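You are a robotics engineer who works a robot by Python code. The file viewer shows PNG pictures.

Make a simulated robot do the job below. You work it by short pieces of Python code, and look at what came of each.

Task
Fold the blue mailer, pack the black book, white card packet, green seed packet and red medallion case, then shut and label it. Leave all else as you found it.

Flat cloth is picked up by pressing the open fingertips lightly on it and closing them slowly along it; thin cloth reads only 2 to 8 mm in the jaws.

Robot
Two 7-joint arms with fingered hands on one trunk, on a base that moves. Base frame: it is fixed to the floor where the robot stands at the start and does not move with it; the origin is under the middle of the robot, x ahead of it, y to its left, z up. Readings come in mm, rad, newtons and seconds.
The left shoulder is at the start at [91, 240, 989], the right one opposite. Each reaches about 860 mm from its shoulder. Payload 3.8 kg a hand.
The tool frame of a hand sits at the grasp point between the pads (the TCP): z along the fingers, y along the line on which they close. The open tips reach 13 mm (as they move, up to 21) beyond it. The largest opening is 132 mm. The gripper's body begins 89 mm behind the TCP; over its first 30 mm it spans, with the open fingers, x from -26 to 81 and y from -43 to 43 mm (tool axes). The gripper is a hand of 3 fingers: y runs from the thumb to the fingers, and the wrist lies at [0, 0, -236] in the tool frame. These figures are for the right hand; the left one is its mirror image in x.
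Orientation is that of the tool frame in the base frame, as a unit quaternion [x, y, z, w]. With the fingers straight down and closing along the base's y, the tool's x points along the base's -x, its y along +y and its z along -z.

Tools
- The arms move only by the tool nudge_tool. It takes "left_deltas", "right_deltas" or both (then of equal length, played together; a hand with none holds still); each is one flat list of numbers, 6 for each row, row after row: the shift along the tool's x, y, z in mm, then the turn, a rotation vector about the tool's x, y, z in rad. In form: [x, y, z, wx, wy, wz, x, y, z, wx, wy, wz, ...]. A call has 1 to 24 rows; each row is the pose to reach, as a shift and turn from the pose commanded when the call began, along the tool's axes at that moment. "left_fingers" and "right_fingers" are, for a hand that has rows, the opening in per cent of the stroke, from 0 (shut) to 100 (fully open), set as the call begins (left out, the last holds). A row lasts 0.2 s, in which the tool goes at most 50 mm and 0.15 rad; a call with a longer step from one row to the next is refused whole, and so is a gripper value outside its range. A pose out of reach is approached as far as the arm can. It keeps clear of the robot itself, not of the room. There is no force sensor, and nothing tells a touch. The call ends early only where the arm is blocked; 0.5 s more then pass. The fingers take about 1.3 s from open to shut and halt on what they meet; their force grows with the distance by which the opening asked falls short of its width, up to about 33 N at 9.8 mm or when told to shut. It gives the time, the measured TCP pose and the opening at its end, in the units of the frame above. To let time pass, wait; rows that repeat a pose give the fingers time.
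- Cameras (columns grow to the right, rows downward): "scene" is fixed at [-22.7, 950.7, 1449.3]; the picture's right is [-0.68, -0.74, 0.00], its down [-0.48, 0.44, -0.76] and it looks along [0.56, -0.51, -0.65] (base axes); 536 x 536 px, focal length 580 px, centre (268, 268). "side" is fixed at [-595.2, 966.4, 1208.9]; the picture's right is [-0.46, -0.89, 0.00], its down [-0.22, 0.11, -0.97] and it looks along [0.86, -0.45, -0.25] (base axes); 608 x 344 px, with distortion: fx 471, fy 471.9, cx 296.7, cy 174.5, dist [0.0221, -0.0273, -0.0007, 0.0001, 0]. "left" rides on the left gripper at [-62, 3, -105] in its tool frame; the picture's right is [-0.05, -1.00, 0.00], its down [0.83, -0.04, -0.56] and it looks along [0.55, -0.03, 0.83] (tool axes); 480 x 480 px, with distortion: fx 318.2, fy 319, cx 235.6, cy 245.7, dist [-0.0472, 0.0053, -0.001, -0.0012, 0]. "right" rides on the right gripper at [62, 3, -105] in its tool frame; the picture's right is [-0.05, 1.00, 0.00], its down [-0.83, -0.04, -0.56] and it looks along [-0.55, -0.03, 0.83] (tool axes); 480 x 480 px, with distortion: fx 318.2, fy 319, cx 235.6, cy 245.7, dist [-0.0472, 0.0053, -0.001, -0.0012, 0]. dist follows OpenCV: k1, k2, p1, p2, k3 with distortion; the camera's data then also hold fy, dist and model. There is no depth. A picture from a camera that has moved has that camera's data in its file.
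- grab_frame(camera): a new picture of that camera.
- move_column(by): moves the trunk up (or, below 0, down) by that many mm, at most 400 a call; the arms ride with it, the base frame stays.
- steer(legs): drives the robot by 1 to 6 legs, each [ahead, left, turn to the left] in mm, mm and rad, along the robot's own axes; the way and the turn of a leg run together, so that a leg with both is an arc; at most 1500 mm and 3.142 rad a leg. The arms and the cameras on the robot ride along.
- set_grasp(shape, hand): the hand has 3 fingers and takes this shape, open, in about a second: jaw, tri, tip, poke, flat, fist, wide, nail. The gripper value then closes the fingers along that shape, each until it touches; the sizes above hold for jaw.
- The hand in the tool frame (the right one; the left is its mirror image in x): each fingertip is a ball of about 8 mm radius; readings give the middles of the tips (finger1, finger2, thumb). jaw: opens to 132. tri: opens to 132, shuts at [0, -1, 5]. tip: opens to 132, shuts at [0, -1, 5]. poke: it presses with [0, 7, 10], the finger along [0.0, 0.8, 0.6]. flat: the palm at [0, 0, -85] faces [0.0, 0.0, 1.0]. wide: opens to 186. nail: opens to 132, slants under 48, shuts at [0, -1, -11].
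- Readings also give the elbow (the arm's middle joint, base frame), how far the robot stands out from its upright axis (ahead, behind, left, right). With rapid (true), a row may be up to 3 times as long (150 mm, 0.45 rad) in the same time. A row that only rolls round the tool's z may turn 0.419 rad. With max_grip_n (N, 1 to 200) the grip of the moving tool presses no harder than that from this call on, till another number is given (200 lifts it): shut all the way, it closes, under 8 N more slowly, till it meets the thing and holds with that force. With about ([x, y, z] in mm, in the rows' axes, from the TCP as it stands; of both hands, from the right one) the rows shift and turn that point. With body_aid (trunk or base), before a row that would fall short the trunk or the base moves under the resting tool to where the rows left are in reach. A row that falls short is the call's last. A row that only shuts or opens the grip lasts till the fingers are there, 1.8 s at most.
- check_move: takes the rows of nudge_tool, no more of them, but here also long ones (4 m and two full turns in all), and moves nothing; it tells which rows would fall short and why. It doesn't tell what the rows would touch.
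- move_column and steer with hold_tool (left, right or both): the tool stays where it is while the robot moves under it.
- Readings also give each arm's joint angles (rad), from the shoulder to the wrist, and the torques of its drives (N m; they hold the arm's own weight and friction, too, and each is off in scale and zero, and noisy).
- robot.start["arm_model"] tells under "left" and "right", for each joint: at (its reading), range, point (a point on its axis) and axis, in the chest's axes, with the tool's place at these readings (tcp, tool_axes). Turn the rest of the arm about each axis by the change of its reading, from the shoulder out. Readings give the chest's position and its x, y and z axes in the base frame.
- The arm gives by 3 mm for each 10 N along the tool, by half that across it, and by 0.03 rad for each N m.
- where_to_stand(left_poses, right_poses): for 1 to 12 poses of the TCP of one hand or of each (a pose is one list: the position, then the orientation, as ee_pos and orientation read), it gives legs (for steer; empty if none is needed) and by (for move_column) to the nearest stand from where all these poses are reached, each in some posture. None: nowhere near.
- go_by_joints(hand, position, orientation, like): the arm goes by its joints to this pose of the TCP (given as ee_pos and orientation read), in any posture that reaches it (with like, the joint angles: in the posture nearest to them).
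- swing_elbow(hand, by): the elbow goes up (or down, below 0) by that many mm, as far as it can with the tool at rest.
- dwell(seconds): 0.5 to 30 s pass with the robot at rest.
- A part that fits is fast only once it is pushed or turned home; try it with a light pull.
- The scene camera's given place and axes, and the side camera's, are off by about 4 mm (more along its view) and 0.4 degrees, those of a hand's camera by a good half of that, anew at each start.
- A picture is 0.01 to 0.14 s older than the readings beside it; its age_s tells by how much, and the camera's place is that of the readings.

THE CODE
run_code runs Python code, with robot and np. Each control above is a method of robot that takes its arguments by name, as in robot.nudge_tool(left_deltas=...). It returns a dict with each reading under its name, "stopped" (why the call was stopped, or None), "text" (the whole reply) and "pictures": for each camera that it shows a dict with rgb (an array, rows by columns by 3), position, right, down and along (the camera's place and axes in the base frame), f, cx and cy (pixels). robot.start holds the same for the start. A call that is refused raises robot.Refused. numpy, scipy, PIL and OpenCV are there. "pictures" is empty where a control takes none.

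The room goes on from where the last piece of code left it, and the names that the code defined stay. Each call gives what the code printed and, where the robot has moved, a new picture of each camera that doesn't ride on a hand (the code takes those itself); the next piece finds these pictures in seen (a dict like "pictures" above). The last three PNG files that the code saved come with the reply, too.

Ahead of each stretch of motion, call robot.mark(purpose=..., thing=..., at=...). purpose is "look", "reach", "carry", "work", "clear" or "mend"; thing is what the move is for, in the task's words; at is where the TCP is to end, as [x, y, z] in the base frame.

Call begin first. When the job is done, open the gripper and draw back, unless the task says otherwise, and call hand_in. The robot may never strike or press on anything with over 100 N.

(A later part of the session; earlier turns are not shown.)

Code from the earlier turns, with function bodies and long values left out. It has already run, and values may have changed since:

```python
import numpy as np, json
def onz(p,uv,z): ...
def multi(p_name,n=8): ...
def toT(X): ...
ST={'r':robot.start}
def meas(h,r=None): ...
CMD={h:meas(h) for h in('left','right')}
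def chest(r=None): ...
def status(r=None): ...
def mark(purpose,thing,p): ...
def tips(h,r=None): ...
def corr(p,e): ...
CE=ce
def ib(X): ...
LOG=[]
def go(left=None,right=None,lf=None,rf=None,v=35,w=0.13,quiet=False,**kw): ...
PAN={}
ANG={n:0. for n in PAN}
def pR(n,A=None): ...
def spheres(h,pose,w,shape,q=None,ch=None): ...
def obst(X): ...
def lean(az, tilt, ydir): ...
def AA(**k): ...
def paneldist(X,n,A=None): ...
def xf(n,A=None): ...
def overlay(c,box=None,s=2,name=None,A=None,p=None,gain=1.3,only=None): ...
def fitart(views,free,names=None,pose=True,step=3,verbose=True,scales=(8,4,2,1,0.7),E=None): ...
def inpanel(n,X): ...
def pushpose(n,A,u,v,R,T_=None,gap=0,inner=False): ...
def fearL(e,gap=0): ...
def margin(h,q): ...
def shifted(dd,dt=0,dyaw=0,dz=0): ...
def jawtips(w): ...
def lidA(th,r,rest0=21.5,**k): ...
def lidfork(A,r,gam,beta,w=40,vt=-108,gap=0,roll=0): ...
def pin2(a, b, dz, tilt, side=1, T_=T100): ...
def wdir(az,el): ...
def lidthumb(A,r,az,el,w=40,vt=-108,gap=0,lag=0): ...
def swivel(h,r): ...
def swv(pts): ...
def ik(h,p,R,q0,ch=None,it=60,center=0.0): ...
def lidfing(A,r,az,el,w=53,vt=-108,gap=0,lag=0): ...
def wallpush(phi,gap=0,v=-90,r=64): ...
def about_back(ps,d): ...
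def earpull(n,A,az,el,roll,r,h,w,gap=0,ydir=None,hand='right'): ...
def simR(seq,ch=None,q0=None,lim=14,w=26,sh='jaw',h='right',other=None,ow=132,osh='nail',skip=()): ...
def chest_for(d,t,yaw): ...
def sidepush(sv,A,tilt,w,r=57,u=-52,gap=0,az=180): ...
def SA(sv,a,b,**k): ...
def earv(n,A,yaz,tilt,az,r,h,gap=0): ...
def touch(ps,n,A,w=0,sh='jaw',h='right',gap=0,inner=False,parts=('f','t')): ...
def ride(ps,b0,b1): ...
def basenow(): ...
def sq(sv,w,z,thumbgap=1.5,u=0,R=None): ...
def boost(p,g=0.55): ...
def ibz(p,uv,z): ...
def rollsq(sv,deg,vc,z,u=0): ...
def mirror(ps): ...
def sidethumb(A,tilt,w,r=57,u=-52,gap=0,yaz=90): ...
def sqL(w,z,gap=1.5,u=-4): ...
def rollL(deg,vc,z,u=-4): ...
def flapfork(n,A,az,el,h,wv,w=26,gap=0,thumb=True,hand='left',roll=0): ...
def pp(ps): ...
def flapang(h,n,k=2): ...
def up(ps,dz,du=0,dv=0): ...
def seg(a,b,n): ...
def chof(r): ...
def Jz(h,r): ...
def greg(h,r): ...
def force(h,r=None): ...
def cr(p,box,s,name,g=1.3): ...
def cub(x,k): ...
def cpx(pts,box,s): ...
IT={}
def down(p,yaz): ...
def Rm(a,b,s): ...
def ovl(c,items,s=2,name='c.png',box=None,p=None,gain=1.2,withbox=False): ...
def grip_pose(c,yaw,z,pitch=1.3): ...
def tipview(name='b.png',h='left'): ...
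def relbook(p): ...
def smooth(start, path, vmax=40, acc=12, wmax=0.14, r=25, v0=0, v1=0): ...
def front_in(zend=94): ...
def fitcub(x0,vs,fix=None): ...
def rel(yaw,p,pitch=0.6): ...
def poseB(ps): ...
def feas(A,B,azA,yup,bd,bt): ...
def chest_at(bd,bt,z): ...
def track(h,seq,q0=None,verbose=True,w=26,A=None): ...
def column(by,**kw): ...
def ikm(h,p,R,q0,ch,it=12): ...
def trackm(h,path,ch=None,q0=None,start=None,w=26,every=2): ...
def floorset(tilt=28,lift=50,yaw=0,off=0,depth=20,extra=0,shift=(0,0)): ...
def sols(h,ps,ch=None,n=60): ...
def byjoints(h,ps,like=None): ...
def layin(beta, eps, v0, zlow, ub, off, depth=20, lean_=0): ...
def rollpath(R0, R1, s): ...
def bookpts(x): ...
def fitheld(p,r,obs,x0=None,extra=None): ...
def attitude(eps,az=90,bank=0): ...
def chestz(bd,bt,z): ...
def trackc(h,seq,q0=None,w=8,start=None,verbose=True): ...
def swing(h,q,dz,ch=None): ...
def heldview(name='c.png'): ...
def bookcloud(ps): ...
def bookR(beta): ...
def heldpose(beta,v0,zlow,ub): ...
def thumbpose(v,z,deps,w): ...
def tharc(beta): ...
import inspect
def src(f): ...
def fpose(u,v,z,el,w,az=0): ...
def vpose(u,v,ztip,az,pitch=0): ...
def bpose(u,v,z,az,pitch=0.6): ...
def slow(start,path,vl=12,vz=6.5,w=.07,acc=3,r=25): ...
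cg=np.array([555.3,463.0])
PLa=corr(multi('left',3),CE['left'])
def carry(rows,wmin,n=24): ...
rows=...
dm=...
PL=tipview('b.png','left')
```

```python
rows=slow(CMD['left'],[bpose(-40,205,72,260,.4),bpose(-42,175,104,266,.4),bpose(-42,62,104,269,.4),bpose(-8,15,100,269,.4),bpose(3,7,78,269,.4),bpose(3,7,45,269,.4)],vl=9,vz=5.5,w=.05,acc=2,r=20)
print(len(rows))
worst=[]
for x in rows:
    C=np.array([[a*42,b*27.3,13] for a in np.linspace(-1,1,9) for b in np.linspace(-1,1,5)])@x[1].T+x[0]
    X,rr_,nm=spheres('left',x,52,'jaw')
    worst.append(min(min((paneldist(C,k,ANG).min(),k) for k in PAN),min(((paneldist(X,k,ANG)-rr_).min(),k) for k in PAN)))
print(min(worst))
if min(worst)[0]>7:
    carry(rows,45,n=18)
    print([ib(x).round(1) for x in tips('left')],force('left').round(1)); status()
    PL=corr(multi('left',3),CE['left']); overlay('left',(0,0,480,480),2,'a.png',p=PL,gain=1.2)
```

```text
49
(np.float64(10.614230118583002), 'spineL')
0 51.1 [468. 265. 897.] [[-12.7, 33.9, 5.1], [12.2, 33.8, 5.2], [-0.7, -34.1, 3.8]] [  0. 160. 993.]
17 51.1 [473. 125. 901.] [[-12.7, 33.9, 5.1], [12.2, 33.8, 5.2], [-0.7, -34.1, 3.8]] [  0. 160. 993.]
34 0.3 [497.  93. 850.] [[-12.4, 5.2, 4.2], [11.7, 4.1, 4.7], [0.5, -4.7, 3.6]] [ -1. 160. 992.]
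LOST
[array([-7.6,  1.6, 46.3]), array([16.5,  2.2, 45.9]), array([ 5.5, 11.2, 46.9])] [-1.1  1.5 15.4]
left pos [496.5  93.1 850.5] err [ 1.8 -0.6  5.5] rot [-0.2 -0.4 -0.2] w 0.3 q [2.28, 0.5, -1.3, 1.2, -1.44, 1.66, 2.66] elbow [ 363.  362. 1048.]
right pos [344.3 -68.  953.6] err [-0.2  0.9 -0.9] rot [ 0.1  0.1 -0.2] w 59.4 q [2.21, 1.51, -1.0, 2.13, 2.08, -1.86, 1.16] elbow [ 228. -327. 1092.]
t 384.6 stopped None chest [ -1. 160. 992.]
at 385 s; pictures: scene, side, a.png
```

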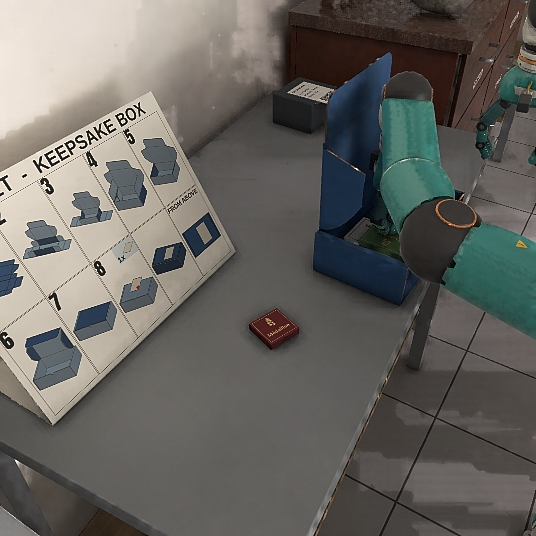

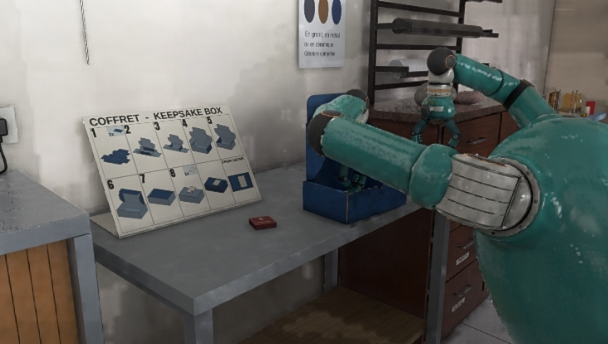

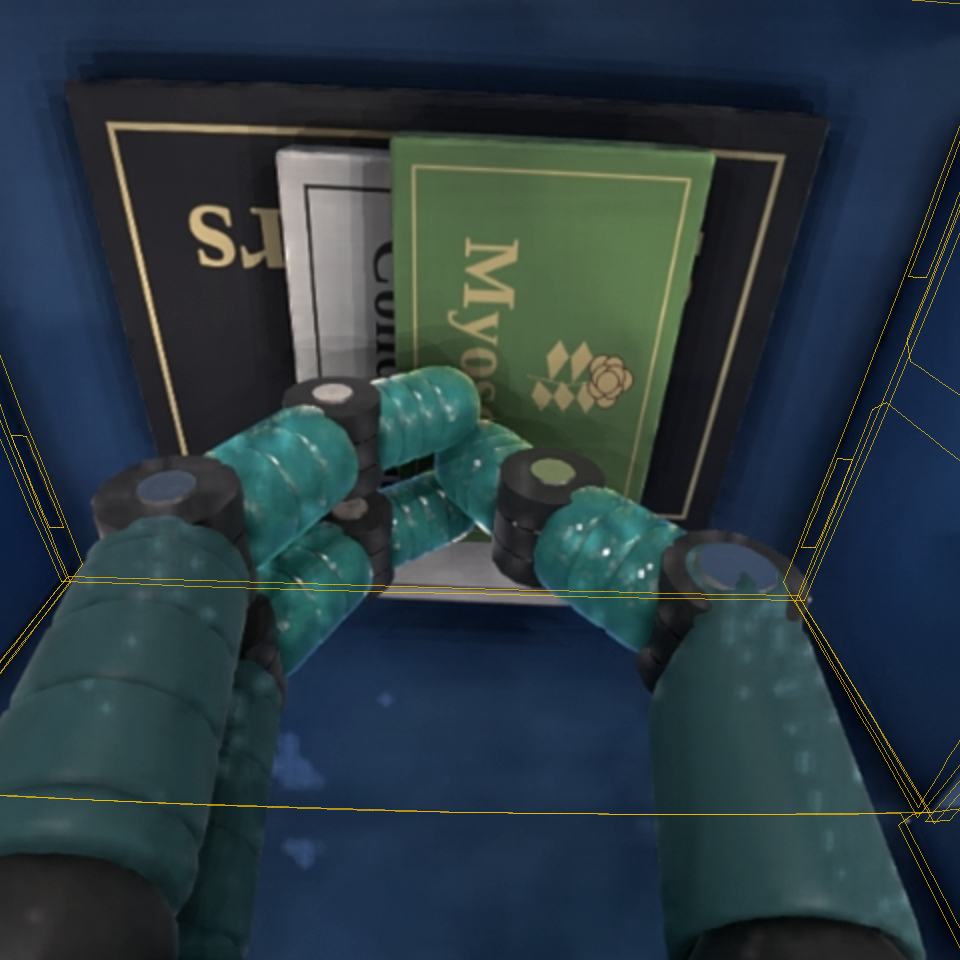

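```python
mark('clear','green seed packet',bpose(-8,8,105,269)[0])
go(left=[bpose(3,7,56,269,.4),bpose(3,7,72,269,.4),bpose(1,7,88,269,.4)],lf=52,v=50,w=.15)
PL=corr(multi('left',3),CE['left']); overlay('left',(0,0,480,480),2,'a.png',p=PL,gain=1.2)
```

```text
left pos [492.5  93.9 887.1] err [-0.2 -0.  -0.9] rot [-0.1 -0.1 -0.2] w 67.9 q [2.34, 0.5, -1.27, 1.17, -1.4, 1.72, 2.66] elbow [ 361.  359. 1071.]
right pos [345.  -68.2 953.6] err [ 0.5  0.8 -0.9] rot [ 0.1  0.1 -0.2] w 59.4 q [2.21, 1.51, -1.0, 2.13, 2.08, -1.86, 1.16] elbow [ 228. -327. 1092.]
t 386.4 stopped None chest [ -0. 158. 991.]
at 386 s; pictures: scene, side, a.png
```

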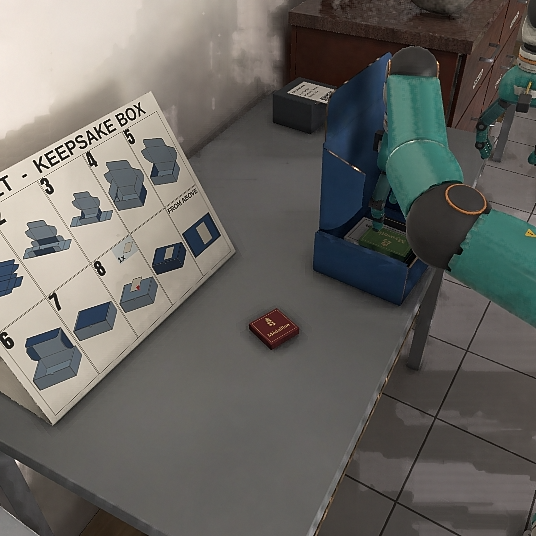

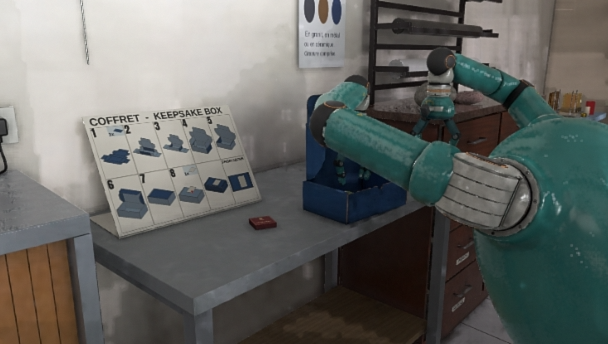

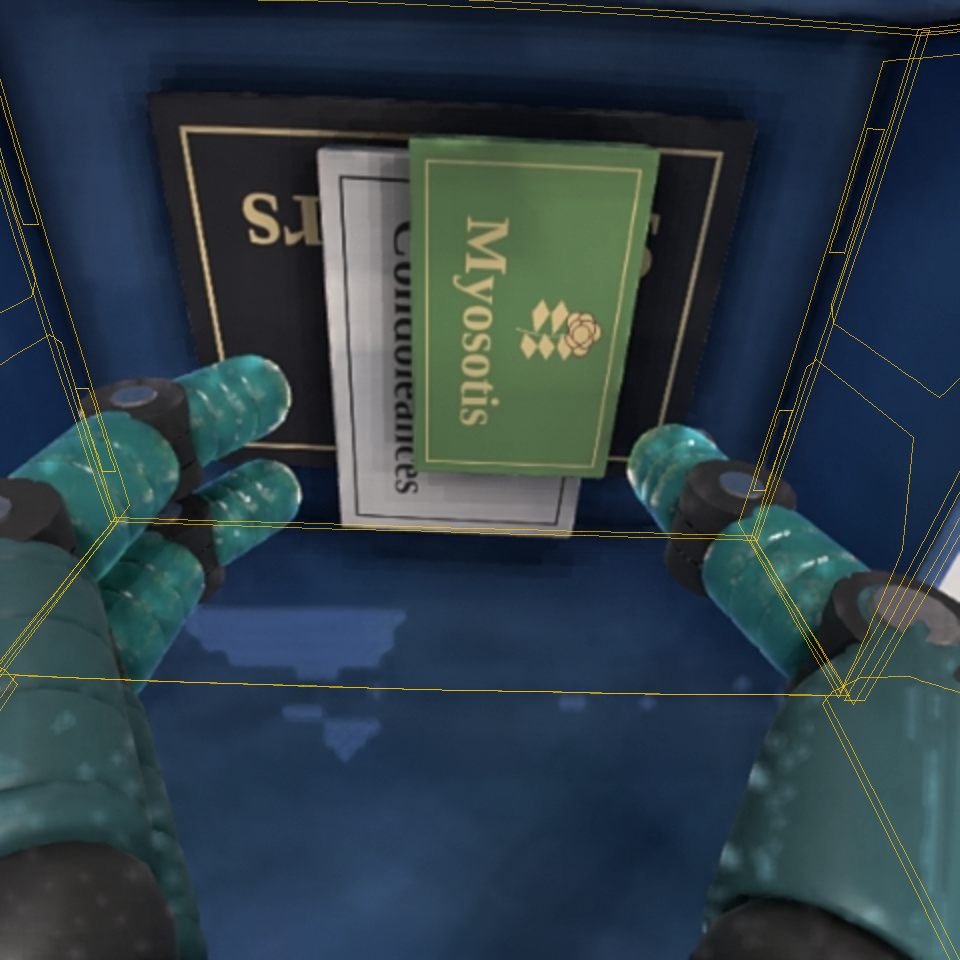

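```python
for nm,px,z in (('green',[[410,138],[660,150],[606,477],[418,470]],38.5),('white',[[320,150],[572,536],[343,528]],28),('book',[[149,93],[756,122]],16)):
    X=toT(onz(PL,np.array(px)/2-.5,800+z)); print(nm,[ib(x).round(1) for x in X])
print(ST['r']['text'][:1500])
i0=[i for i,(r,_) in enumerate(LOG) if r['clock']>100]
prev=None
for r,_ in LOG:
    w=r['left_grip_width']
    if prev is not None and prev[0]>45 and w<prev[0]-30 and r['clock']>150: print(prev,'->',w,r['clock'],meas('left',r)[0].round(),r['text'][:200].replace('\n',' | '))
    prev=(w,r['clock'],meas('left',r)[0].round())
```

```text
green [array([-52.5,  -4.2,  38.5]), array([-52.3,  49.7,  38.5]), array([31.2, 50.2, 38.5]), array([30.7, -3.5, 38.5])]
white [array([-48.6, -25.9,  28. ]), array([60.7, 45.3, 28. ]), array([ 60. , -28.9,  28. ])]
book [array([-59. , -68.5,  16. ]), array([-57.8,  78.2,  16. ])]
clock: 386.4
left_ee_pos: [432.0, 254.4, 887.1]
left_orientation: [0.994, 0.111, 0.001, 0.004]
left_grip_width: 67.9
left_shape: jaw
left_fingertips: [[-11.7, 42.3, 5.3], [12.1, 41.3, 4.8], [0.4, -42.8, 3.8]]
left_joint angles: [2.34, 0.499, -1.271, 1.171, -1.403, 1.721, 2.655]
left_joint torques: [17.07, 4.98, 6.08, -0.4, -0.07, -0.04, 0.03]
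left_elbow: [218.8, 459.3, 1071.2]
right_ee_pos: [347.8, 52.1, 953.6]
right_orientation: [0.547, 0.837, 0.0, -0.001]
right_grip_width: 59.4
right_shape: jaw
right_fingertips: [[12.3, 38.2, 5.7], [-12.1, 37.2, 5.2], [0.1, -37.7, 3.8]]
right_joint angles: [2.211, 1.513, -0.995, 2.126, 2.08, -1.857, 1.164]
right_joint torques: [7.03, 0.33, 6.01, -2.27, 0.05, 0.14, 0.23]
right_elbow: [324.7, -231.3, 1091.6]
left joints allow a turn about the tool's z of: [5.585, -0.349]
trunk travel left (down, up): [-293.0, 189.0]
robot x, y, heading: [-104.4, 131.0, 0.342]
stands out: [597.0, 291.0, 298.0, 552.0]
chest position: [-53.7, 149.1, 991.4]
chest axes: [[0.7882, 0.2833, -0.5464], [-0.3383, 0.9411, 0.0], [0.5142, 0.1848, 0.8375]]
(108.7, 218.3, array([490., 580., 814.])) -> 76.5 219.6 [484. 557. 866.] clock: 219.6 | left_ee_pos: [268.0, 687.6, 866.1] | left_orientation: [0.834, -0.552, 0.004, -0.003] | left_grip_width: 76.5 | left_shape: jaw | left_fingertips: [[-12.1, 37.7, 5.1], [12.0, 40.2, 6.1], [-0.5, -
(99.8, 227.4, array([469., 561., 831.])) -> 0.0 231.6 [489.  87. 900.] clock: 231.6 | left_ee_pos: [430.7, 246.4, 900.5] | left_orientation: [0.788, -0.615, -0.002, 0.007] | left_grip_width: 0.0 | left_shape: jaw | left_fingertips: [[-12.6, 4.1, 4.4], [11.4, 3.3, 5.6], [0.5, -3.4,
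(99.4, 241.3, array([455., 393., 866.])) -> 0.0 245.8 [488.  86. 895.] clock: 245.8 | left_ee_pos: [430.6, 245.6, 895.2] | left_orientation: [0.789, -0.614, -0.001, 0.003] | left_grip_width: 0.0 | left_shape: jaw | left_fingertips: [[-11.7, 4.5, 4.2], [11.8, 5.2, 5.0], [0.1, -2.9,
(123.3, 323.5, array([368., 420., 900.])) -> 89.5 326.0 [468. 363. 841.] clock: 326.0 | left_ee_pos: [318.3, 499.6, 841.3] | left_orientation: [0.856, -0.517, -0.003, 0.002] | left_grip_width: 89.5 | left_shape: jaw | left_fingertips: [[-12.1, 53.7, 4.7], [11.9, 54.1, 4.8], [-0.3, -
(51.3, 351.0, array([575., 500., 841.])) -> 0.2 354.3 [511. 385. 874.] clock: 354.3 | left_ee_pos: [351.2, 534.8, 874.3] | left_orientation: [0.975, -0.221, -0.002, 0.003] | left_grip_width: 0.2 | left_shape: jaw | left_fingertips: [[-11.1, 7.3, 4.1], [11.5, 5.7, 6.2], [0.7, -5.1,
(51.1, 381.5, array([473., 125., 901.])) -> 0.3 384.6 [497.  93. 850.] clock: 384.6 | left_ee_pos: [436.1, 255.0, 850.5] | left_orientation: [0.994, 0.111, 0.004, 0.004] | left_grip_width: 0.3 | left_shape: jaw | left_fingertips: [[-12.4, 5.2, 4.2], [11.7, 4.1, 4.7], [0.5, -4.7, 3
at 386 s; pictures: none, as the robot has not moved
```

```python
Rd=IT['red']; cr_=np.array([Rd[0]-2,Rd[1]+2.0]); yr=Rd[2]+90
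pathRd=[bpose(-15,15,110,269),bpose(-48,70,116,267),bpose(-48,190,116,260),grip_pose(cr_+[-25,-15],yr,895,.5),grip_pose(cr_,yr,862,.5),grip_pose(cr_,yr,834,.5)]
rows=smooth(CMD['left'],pathRd,vmax=44,acc=14,wmax=.145,r=25); print(len(rows))
simR([(x,ANG,68) for x in rows],lim=18,h='left',ow=60,osh='jaw')
```

```text
12
0 ok m0.37 j7 q7 2.6 elb [ 346.  364. 1120.] cab 474 []
1 ok m0.35 j7 q7 2.7 elb [ 343.  385. 1130.] cab 490 []
2 ok m0.33 j7 q7 2.7 elb [ 337.  423. 1140.] cab 524 []
3 ok m0.38 j7 q7 2.6 elb [ 329.  460. 1144.] cab 563 []
4 ok m0.41 j1 q7 2.5 elb [ 317.  493. 1147.] cab 603 []
5 ok m0.40 j1 q7 2.4 elb [ 304.  522. 1148.] cab 642 []
6 ok m0.41 j1 q7 2.3 elb [ 300.  534. 1144.] cab 672 []
7 ok m0.44 j1 q7 2.1 elb [ 304.  534. 1135.] cab 696 []
8 ok m0.46 j6 q7 1.9 elb [ 312.  529. 1124.] cab 719 []
9 ok m0.48 j6 q7 1.8 elb [ 321.  526. 1107.] cab 733 []
10 ok m0.51 j6 q7 1.8 elb [ 326.  525. 1095.] cab 738 []
11 ok m0.53 j6 q7 1.8 elb [ 327.  527. 1088.] cab 738 []
at 386 s; pictures: none, as the robot has not moved
```

```python
mark('reach','red medallion case',grip_pose(cr_,yr,813,.5)[0])
go(left=rows,v=50,w=.15)
PL=corr(multi('left',3),CE['left'])
ovl('left',[IT['red']],2,'a.png',p=PL,gain=1.0)
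print(tips('left').round(1),force('left').round(1))
```

```text
left pos [575.4 359.  832.6] err [-0.  -1.7 -1.4] rot [-0.3 -0.2 -0. ] w 68.6 q [2.12, 1.02, -1.3, 1.27, -1.45, 1.64, 1.89] elbow [ 334.  537. 1045.]
right pos [345.1 -68.3 953.6] err [ 0.6  0.6 -0.9] rot [ 0.1  0.1 -0.2] w 59.4 q [2.2, 1.52, -0.99, 2.13, 2.07, -1.85, 1.16] elbow [ 225. -329. 1094.]
t 389.5 stopped None chest [ -1. 160. 996.]
[[547.8 324.8 827.8]
 [570.  316.2 828.3]
 [592.6 399.4 828.1]] [ 0.  -1.2 -0.2]
at 390 s; pictures: scene, side, a.png
```

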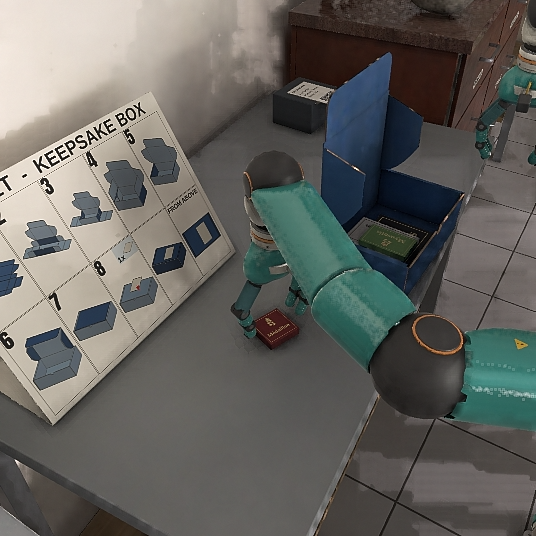

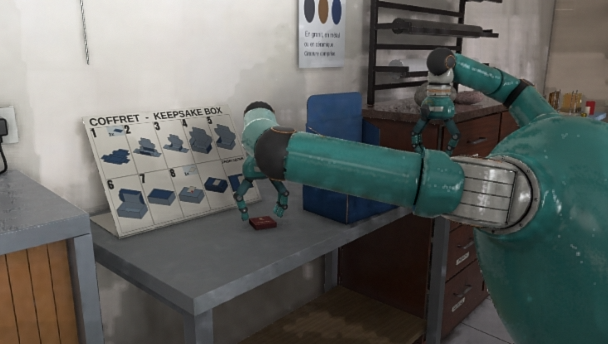

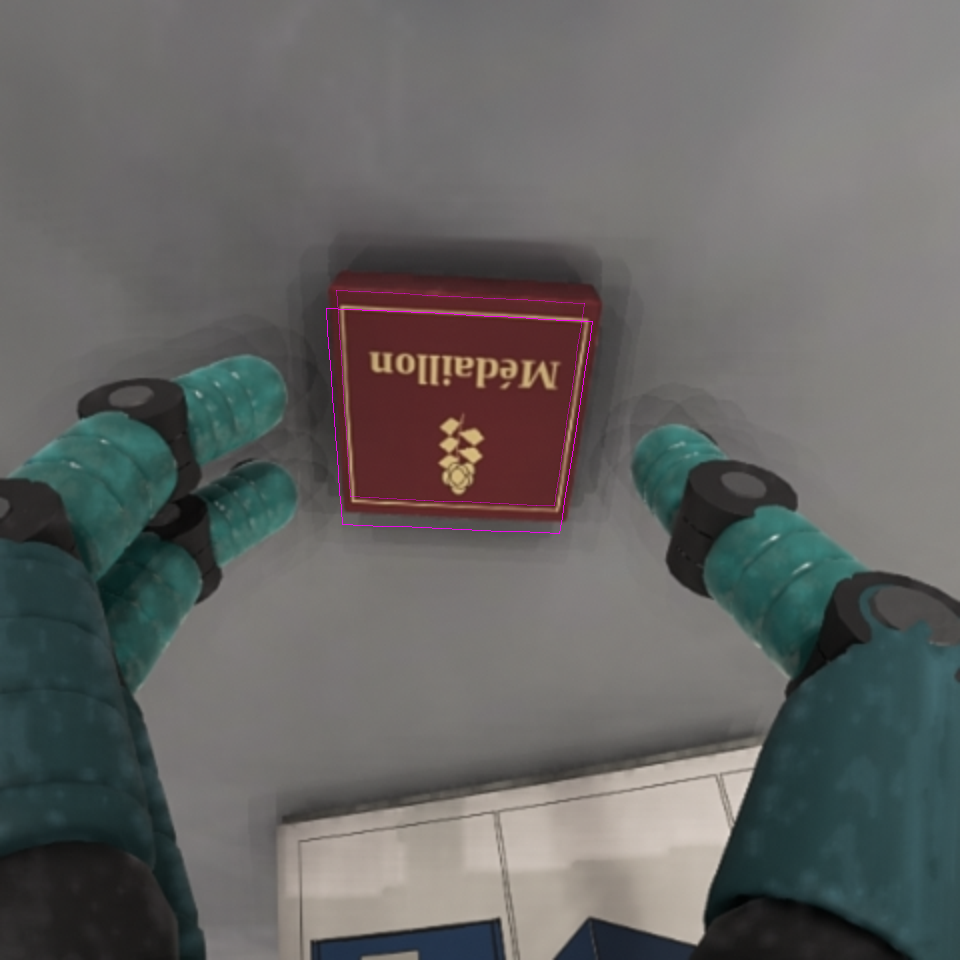

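```python
cr_=np.array([574.3,360.8])
go(left=[grip_pose(cr_,yr,823,.5),grip_pose(cr_,yr,816,.5),grip_pose(cr_,yr,812.7,.5)],v=50,w=.15,quiet=True)
print(tips('left').round(1),force('left').round(1))
go(left=[CMD['left']]*4,lf=0,v=50,w=.15,max_grip_n=8)
print(np.round(ST['r']['left_fingertips'],1).tolist(),tips('left').round(1),force('left').round(1))
PL=tipview('b.png','left'); cr(PL,(0,0,480,480),2,'a.png',1.0)
```

```text
[[547.1 327.2 807.8]
 [569.3 318.7 808.5]
 [591.9 401.9 808.2]] [-0.4 -1.5  3.7]
left pos [574.7 361.5 812.9] err [0.4 0.7 0.2] rot [-0.1 -0.2  0.1] w 52.7 q [2.08, 1.03, -1.31, 1.28, -1.47, 1.61, 1.89] elbow [ 335.  541. 1035.]
right pos [344.8 -68.3 953.5] err [ 0.3  0.6 -1. ] rot [ 0.1  0.1 -0.2] w 59.4 q [2.2, 1.52, -1.0, 2.13, 2.07, -1.85, 1.16] elbow [ 225. -329. 1094.]
t 391.7 stopped None chest [ -2. 159. 996.]
[[-12.3, 33.5, 4.6], [11.7, 33.0, 4.7], [0.4, -36.6, 3.5]] [[550.1 335.6 808.5]
 [572.4 326.6 808.5]
 [589.6 394.9 809.1]] [-0.6 -1.   4.1]
at 392 s; pictures: scene, side, b.png, a.png
```

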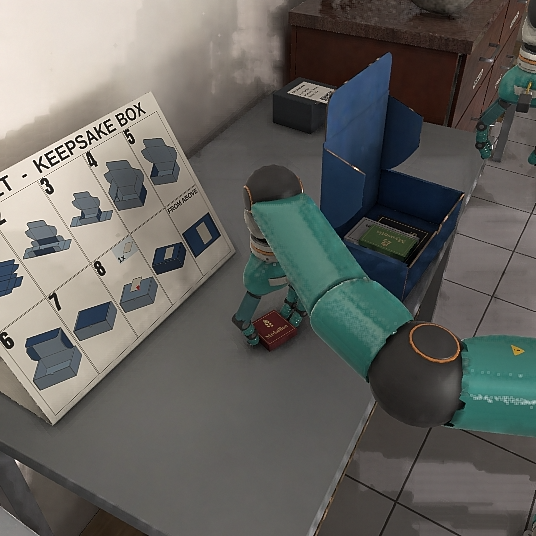

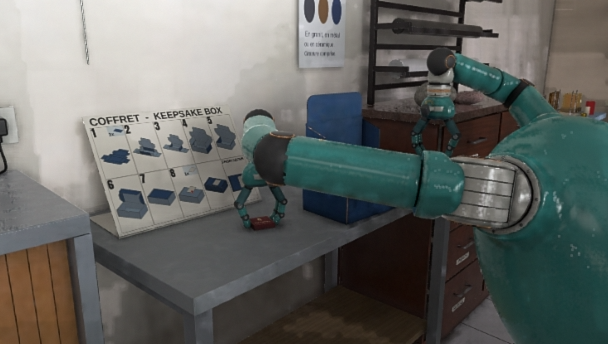

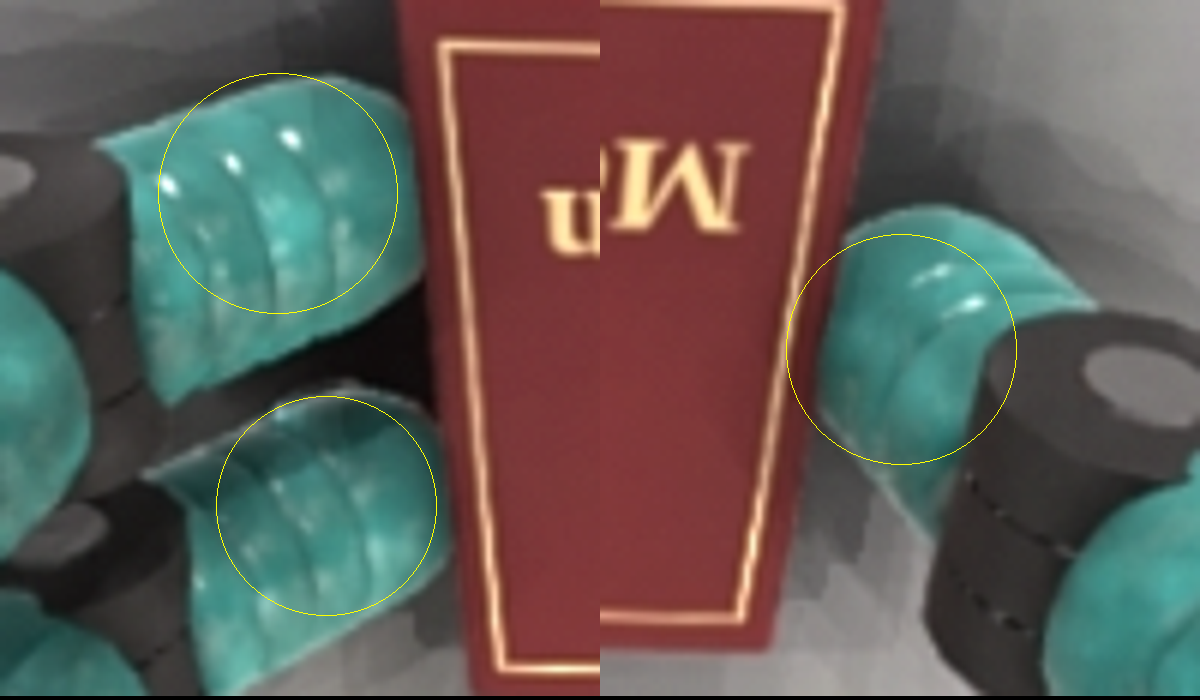

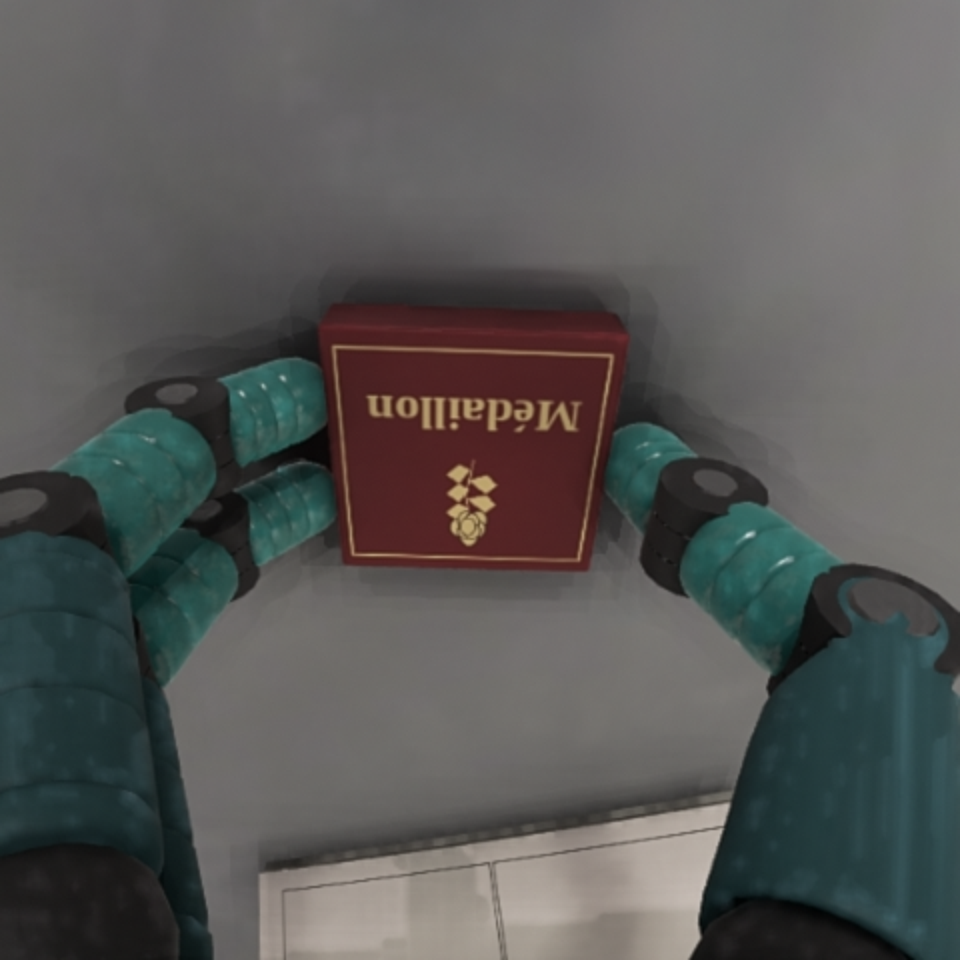

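```python
mark('carry','red medallion case',bpose(-8,20,51,269)[0])
rows=slow(CMD['left'],[grip_pose(cr_,yr,824,.5),grip_pose([520,325],yr+8,836,.5),bpose(-38,196,78,263,.5),bpose(-41,170,103,267,.5)],vl=12,vz=6,w=.05,acc=3,r=20)
print(len(rows))
def wclear(rows,a,b,w):
    worst=[]
    for x in rows:
        C=np.array([[i*a,j*b,13] for i in np.linspace(-1,1,9) for j in np.linspace(-1,1,5)])@x[1].T+x[0]
        X,rr_,nm=spheres('left',x,w,'jaw')
        worst.append(min(min((paneldist(C,k,ANG).min(),k) for k in PAN),min(((paneldist(X,k,ANG)-rr_).min(),k) for k in PAN)))
    return min(worst)
wc=wclear(rows,27,27,52); print(wc)
if wc[0]>7:
    carry(rows,45,n=24)
    PL=tipview('b.png','left'); cr(PL,(0,0,480,480),2,'a.png',1.0)
```

```text
25
(np.float64(13.202085285570483), 'spineL')
0 50.8 [502. 311. 851.] [[-12.3, 33.5, 4.6], [11.1, 32.0, 4.6], [-0.4, -35.7, 3.6]] [ -2. 159. 998.]
13 50.8 [468. 262. 902.] [[-12.3, 33.5, 4.6], [11.1, 32.0, 4.6], [-0.4, -35.7, 3.6]] [ -2. 159. 998.]
at 398 s; pictures: scene, side, b.png, a.png
```

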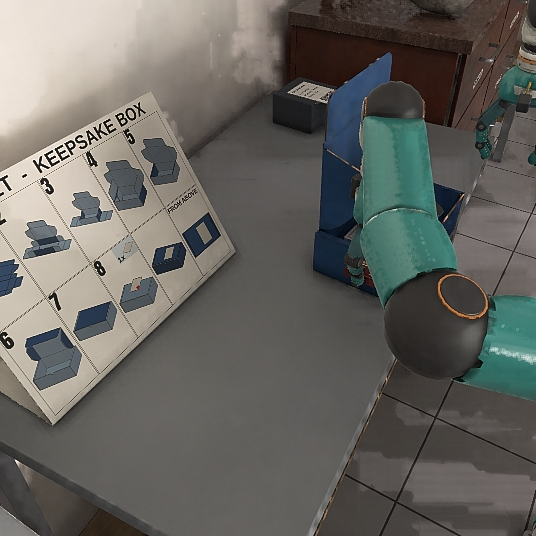

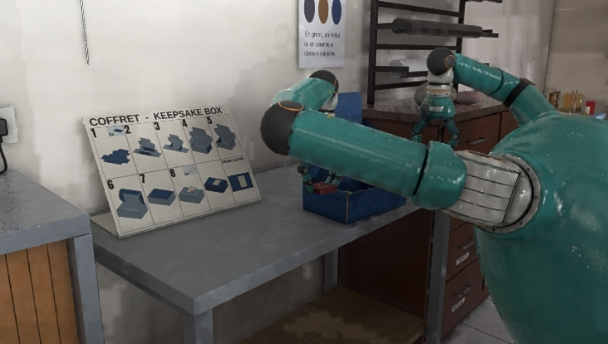

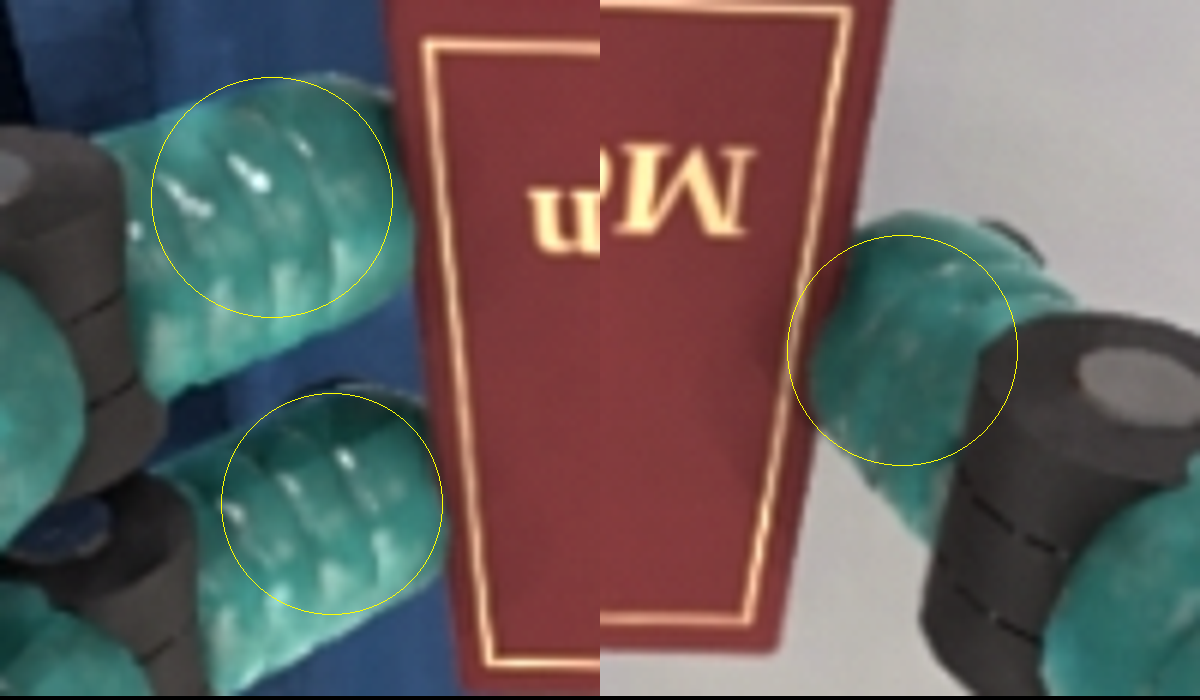

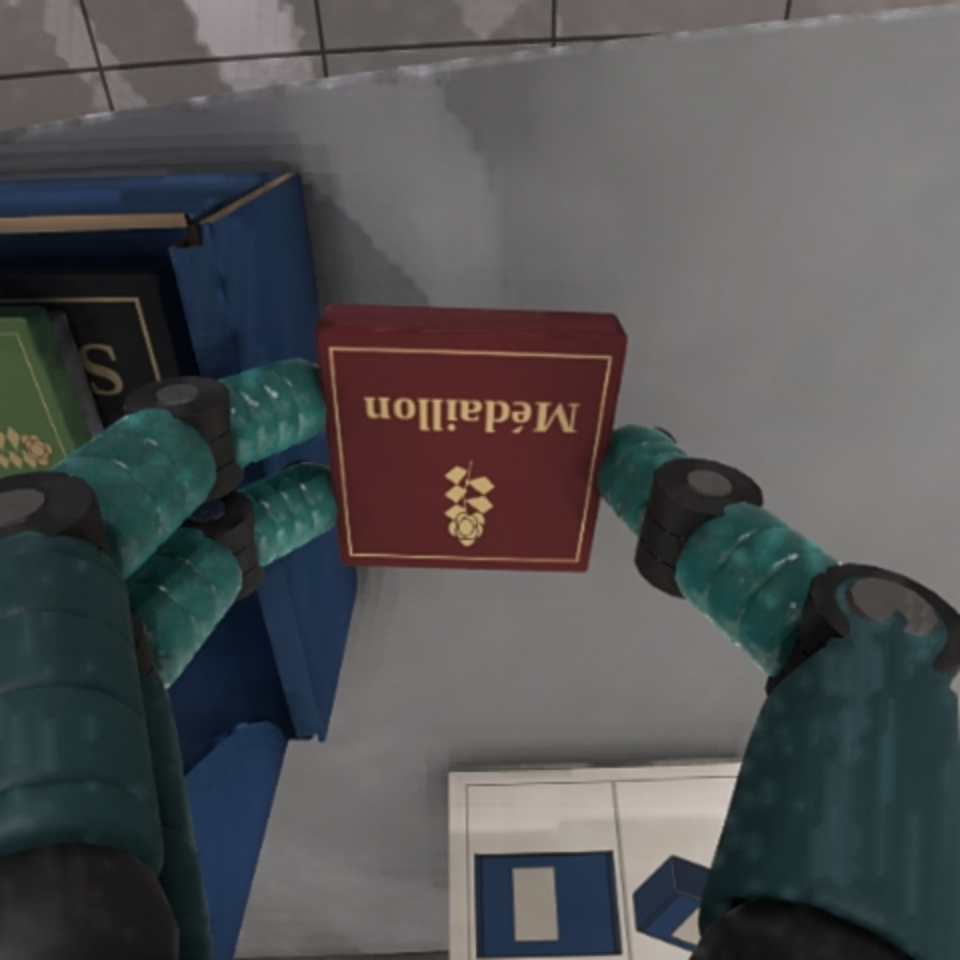

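```python
rows=slow(CMD['left'],[bpose(-42,70,103,269,.5),bpose(-16,28,88,269,.5),bpose(-8,21,67,269,.5)],vl=12,vz=6,w=.05,acc=3,r=20)
wc=wclear(rows,27,27,52); print(len(rows),wc)
if wc[0]>7 and carry(rows,45,n=24):
    carry(slow(CMD['left'],[bpose(-8,21,52,269,.5)],vl=12,vz=5,acc=4),45)
print([ib(x).round(1) for x in tips('left')],force('left').round(1)); status()
PL=corr(multi('left',3),CE['left']); overlay('left',(0,0,480,480),2,'a.png',p=PL,gain=1.2)
```

```text
20 (np.float64(9.219095490738077), 'spineL')
0 50.8 [485. 110. 864.] [[-12.1, 32.1, 5.6], [11.1, 32.0, 4.6], [-0.4, -36.0, 4.2]] [ -2. 159. 998.]
0 50.8 [487. 109. 852.] [[-12.1, 32.1, 5.6], [11.1, 32.0, 4.6], [-0.4, -36.0, 4.2]] [ -2. 159. 998.]
[array([-19.1, -11. ,  46.4]), array([  4.1, -11.3,  47.5]), array([-6.5, 56.9, 47.1])] [-1.3  0.1  3.1]
left pos [486.6 108.5 851.7] err [ 1.4 -0.2 -0.3] rot [-0.1 -0.2  0.2] w 50.8 q [2.28, 0.56, -1.32, 1.31, -1.41, 1.63, 2.71] elbow [ 364.  384. 1062.]
right pos [344.9 -68.2 953.5] err [ 0.4  0.8 -1. ] rot [ 0.1  0.1 -0.2] w 59.4 q [2.19, 1.52, -1.0, 2.14, 2.07, -1.84, 1.16] elbow [ 225. -327. 1096.]
t 403.3 stopped None chest [ -2. 159. 998.]
at 403 s; pictures: scene, side, a.png
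```

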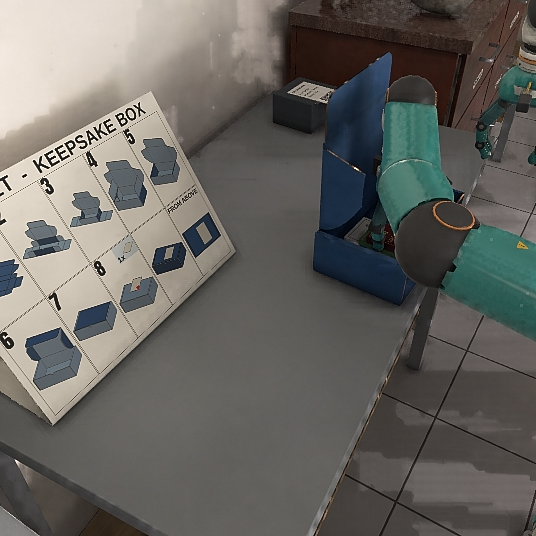

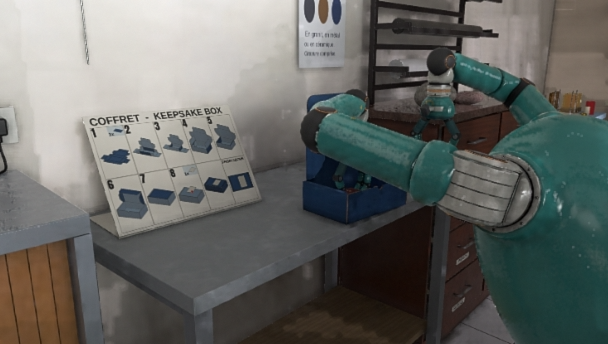

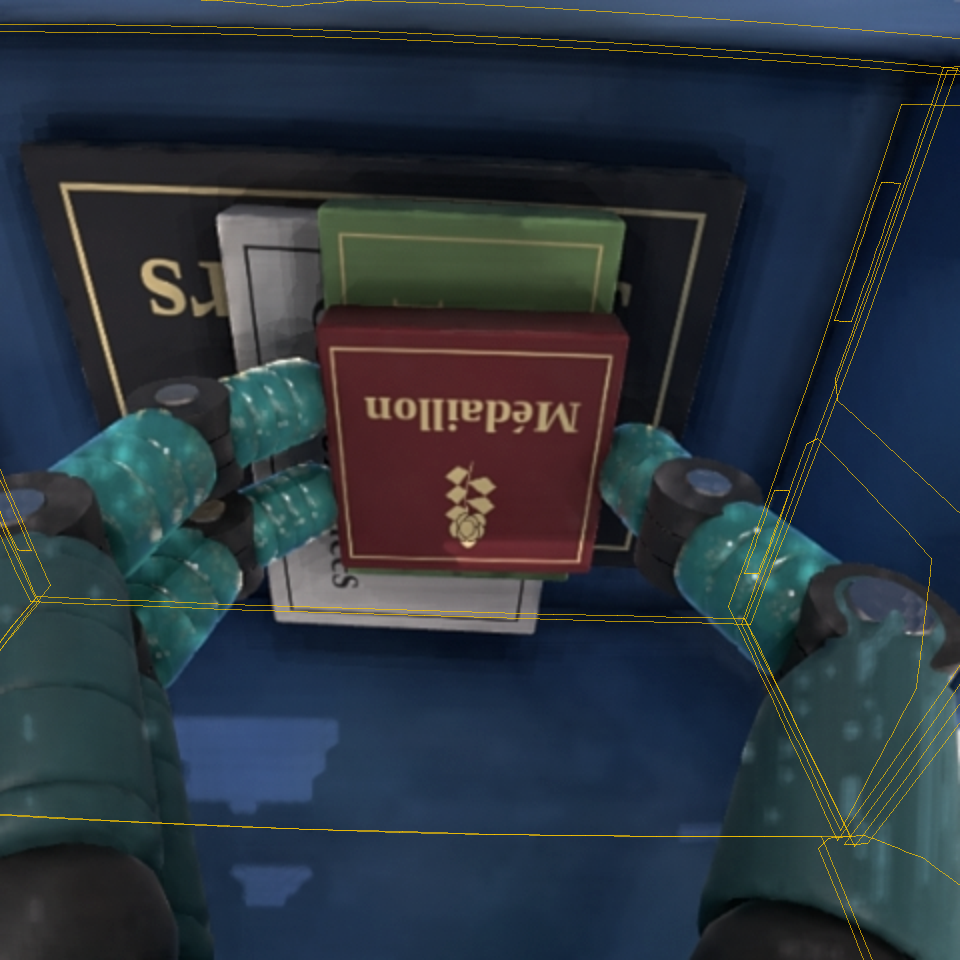

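```python
mark('clear','red medallion case',bpose(-18,22,108,269)[0])
go(left=[bpose(-8,21,51,269,.5),bpose(-8,21,51,269,.5),bpose(-8,21,60,269,.5),bpose(-9,21,80,269,.5),bpose(-14,21,100,269,.5),bpose(-18,22,108,269,.5)],lf=53,v=50,w=.15)
PL=corr(multi('left',3),CE['left']); overlay('left',(0,0,480,480),2,'a.png',p=PL,gain=1.2)
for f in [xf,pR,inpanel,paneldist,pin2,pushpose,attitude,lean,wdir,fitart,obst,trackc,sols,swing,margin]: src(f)
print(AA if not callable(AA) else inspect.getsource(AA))
```

```text
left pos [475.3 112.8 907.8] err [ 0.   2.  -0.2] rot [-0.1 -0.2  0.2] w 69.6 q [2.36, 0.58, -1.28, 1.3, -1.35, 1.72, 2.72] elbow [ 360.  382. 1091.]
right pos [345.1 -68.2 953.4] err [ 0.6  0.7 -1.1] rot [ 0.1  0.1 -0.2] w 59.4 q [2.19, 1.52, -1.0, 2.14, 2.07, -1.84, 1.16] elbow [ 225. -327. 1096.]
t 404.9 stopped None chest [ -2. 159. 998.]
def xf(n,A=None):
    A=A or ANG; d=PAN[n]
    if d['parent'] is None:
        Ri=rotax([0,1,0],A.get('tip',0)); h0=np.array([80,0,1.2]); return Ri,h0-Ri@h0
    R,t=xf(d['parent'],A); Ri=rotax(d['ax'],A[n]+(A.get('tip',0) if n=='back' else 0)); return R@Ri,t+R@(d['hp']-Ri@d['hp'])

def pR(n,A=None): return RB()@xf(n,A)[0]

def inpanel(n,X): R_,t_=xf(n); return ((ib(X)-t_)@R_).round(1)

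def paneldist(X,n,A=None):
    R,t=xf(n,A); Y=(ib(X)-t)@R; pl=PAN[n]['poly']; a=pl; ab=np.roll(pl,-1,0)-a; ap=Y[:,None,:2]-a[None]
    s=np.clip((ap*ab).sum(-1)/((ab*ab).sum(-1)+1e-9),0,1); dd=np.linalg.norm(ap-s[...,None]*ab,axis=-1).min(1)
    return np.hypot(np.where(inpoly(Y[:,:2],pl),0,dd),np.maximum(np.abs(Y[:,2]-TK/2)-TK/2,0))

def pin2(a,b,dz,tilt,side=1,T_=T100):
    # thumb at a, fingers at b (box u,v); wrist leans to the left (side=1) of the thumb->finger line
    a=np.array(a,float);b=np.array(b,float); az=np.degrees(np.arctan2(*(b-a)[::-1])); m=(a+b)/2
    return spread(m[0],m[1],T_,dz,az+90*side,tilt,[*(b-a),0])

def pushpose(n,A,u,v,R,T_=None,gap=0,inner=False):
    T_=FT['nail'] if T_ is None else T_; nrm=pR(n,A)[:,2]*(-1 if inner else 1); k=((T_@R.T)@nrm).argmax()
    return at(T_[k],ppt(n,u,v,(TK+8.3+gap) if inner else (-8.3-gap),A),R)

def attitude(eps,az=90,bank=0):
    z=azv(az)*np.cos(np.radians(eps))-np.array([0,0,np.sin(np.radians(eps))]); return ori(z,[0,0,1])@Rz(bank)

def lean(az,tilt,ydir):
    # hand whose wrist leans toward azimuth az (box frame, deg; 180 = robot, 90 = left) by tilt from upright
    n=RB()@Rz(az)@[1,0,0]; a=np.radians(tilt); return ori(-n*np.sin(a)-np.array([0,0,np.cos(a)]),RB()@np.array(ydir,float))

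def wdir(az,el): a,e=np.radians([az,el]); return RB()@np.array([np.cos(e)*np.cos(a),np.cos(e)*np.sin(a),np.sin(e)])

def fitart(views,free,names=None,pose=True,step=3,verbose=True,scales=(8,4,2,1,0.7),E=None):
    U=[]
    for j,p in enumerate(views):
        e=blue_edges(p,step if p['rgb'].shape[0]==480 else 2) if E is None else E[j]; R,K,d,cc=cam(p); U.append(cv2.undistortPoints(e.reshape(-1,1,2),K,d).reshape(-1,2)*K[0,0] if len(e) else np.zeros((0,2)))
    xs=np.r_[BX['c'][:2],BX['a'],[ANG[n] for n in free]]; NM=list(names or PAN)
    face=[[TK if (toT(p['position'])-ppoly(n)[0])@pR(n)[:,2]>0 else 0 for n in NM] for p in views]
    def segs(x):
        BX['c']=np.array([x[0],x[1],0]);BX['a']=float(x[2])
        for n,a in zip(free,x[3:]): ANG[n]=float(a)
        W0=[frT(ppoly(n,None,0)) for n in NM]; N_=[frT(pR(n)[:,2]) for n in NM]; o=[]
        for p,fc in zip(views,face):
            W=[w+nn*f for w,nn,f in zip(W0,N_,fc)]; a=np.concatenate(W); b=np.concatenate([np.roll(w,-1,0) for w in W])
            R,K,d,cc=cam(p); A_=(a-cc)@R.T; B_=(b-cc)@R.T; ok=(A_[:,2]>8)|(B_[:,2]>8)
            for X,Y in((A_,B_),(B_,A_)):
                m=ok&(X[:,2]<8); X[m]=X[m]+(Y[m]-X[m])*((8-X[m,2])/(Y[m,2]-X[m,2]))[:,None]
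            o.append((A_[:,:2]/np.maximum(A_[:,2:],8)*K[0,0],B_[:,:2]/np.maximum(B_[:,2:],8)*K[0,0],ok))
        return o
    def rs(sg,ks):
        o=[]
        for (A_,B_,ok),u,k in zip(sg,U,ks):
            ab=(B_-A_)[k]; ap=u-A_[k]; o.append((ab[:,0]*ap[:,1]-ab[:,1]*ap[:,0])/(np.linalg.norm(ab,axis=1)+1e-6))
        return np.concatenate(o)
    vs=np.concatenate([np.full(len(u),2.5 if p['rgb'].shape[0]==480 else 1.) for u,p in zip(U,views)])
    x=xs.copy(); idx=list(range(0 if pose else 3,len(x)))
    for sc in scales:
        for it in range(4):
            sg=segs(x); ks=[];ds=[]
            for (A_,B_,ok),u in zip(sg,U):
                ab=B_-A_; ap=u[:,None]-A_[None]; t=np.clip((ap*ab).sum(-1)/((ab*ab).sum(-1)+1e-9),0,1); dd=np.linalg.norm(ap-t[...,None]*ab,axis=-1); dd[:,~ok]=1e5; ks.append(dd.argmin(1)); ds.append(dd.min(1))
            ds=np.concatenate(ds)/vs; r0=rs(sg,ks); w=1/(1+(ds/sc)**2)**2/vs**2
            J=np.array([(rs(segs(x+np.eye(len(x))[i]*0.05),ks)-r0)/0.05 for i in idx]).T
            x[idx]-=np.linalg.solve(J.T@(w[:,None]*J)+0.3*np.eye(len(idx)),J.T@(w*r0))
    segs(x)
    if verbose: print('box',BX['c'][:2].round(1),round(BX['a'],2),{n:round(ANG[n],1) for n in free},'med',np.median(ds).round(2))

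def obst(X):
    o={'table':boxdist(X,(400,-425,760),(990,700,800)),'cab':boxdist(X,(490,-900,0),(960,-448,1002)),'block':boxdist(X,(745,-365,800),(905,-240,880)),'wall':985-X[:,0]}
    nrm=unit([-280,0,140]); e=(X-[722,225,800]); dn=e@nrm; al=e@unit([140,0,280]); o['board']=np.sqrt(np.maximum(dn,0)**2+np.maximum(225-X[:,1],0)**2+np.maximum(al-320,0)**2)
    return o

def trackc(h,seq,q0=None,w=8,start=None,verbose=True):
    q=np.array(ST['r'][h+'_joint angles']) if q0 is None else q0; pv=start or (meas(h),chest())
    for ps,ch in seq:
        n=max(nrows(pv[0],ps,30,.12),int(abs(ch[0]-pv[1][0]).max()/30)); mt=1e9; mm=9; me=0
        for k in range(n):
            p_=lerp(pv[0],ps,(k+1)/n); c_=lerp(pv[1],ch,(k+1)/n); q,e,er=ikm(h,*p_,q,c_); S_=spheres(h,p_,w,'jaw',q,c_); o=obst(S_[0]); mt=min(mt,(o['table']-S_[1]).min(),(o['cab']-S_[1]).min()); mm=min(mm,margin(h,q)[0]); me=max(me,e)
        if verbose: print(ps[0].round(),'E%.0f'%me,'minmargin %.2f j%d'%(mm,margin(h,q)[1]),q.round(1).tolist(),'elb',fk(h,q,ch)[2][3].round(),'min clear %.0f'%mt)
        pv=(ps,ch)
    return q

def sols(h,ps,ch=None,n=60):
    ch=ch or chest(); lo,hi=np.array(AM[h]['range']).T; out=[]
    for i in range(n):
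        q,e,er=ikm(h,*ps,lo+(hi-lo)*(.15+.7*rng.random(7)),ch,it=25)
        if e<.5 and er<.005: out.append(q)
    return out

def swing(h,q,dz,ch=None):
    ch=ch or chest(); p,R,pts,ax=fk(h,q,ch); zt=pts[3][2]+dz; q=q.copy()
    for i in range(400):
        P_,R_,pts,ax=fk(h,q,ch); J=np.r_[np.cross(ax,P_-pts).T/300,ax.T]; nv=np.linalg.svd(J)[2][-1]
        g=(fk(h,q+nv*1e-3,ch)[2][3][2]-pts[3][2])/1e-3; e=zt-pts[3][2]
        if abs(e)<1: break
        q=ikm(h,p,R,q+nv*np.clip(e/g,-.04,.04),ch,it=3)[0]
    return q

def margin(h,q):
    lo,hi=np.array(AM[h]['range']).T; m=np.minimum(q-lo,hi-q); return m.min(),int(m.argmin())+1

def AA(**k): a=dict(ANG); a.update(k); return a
at 405 s; pictures: scene, side, a.png
```

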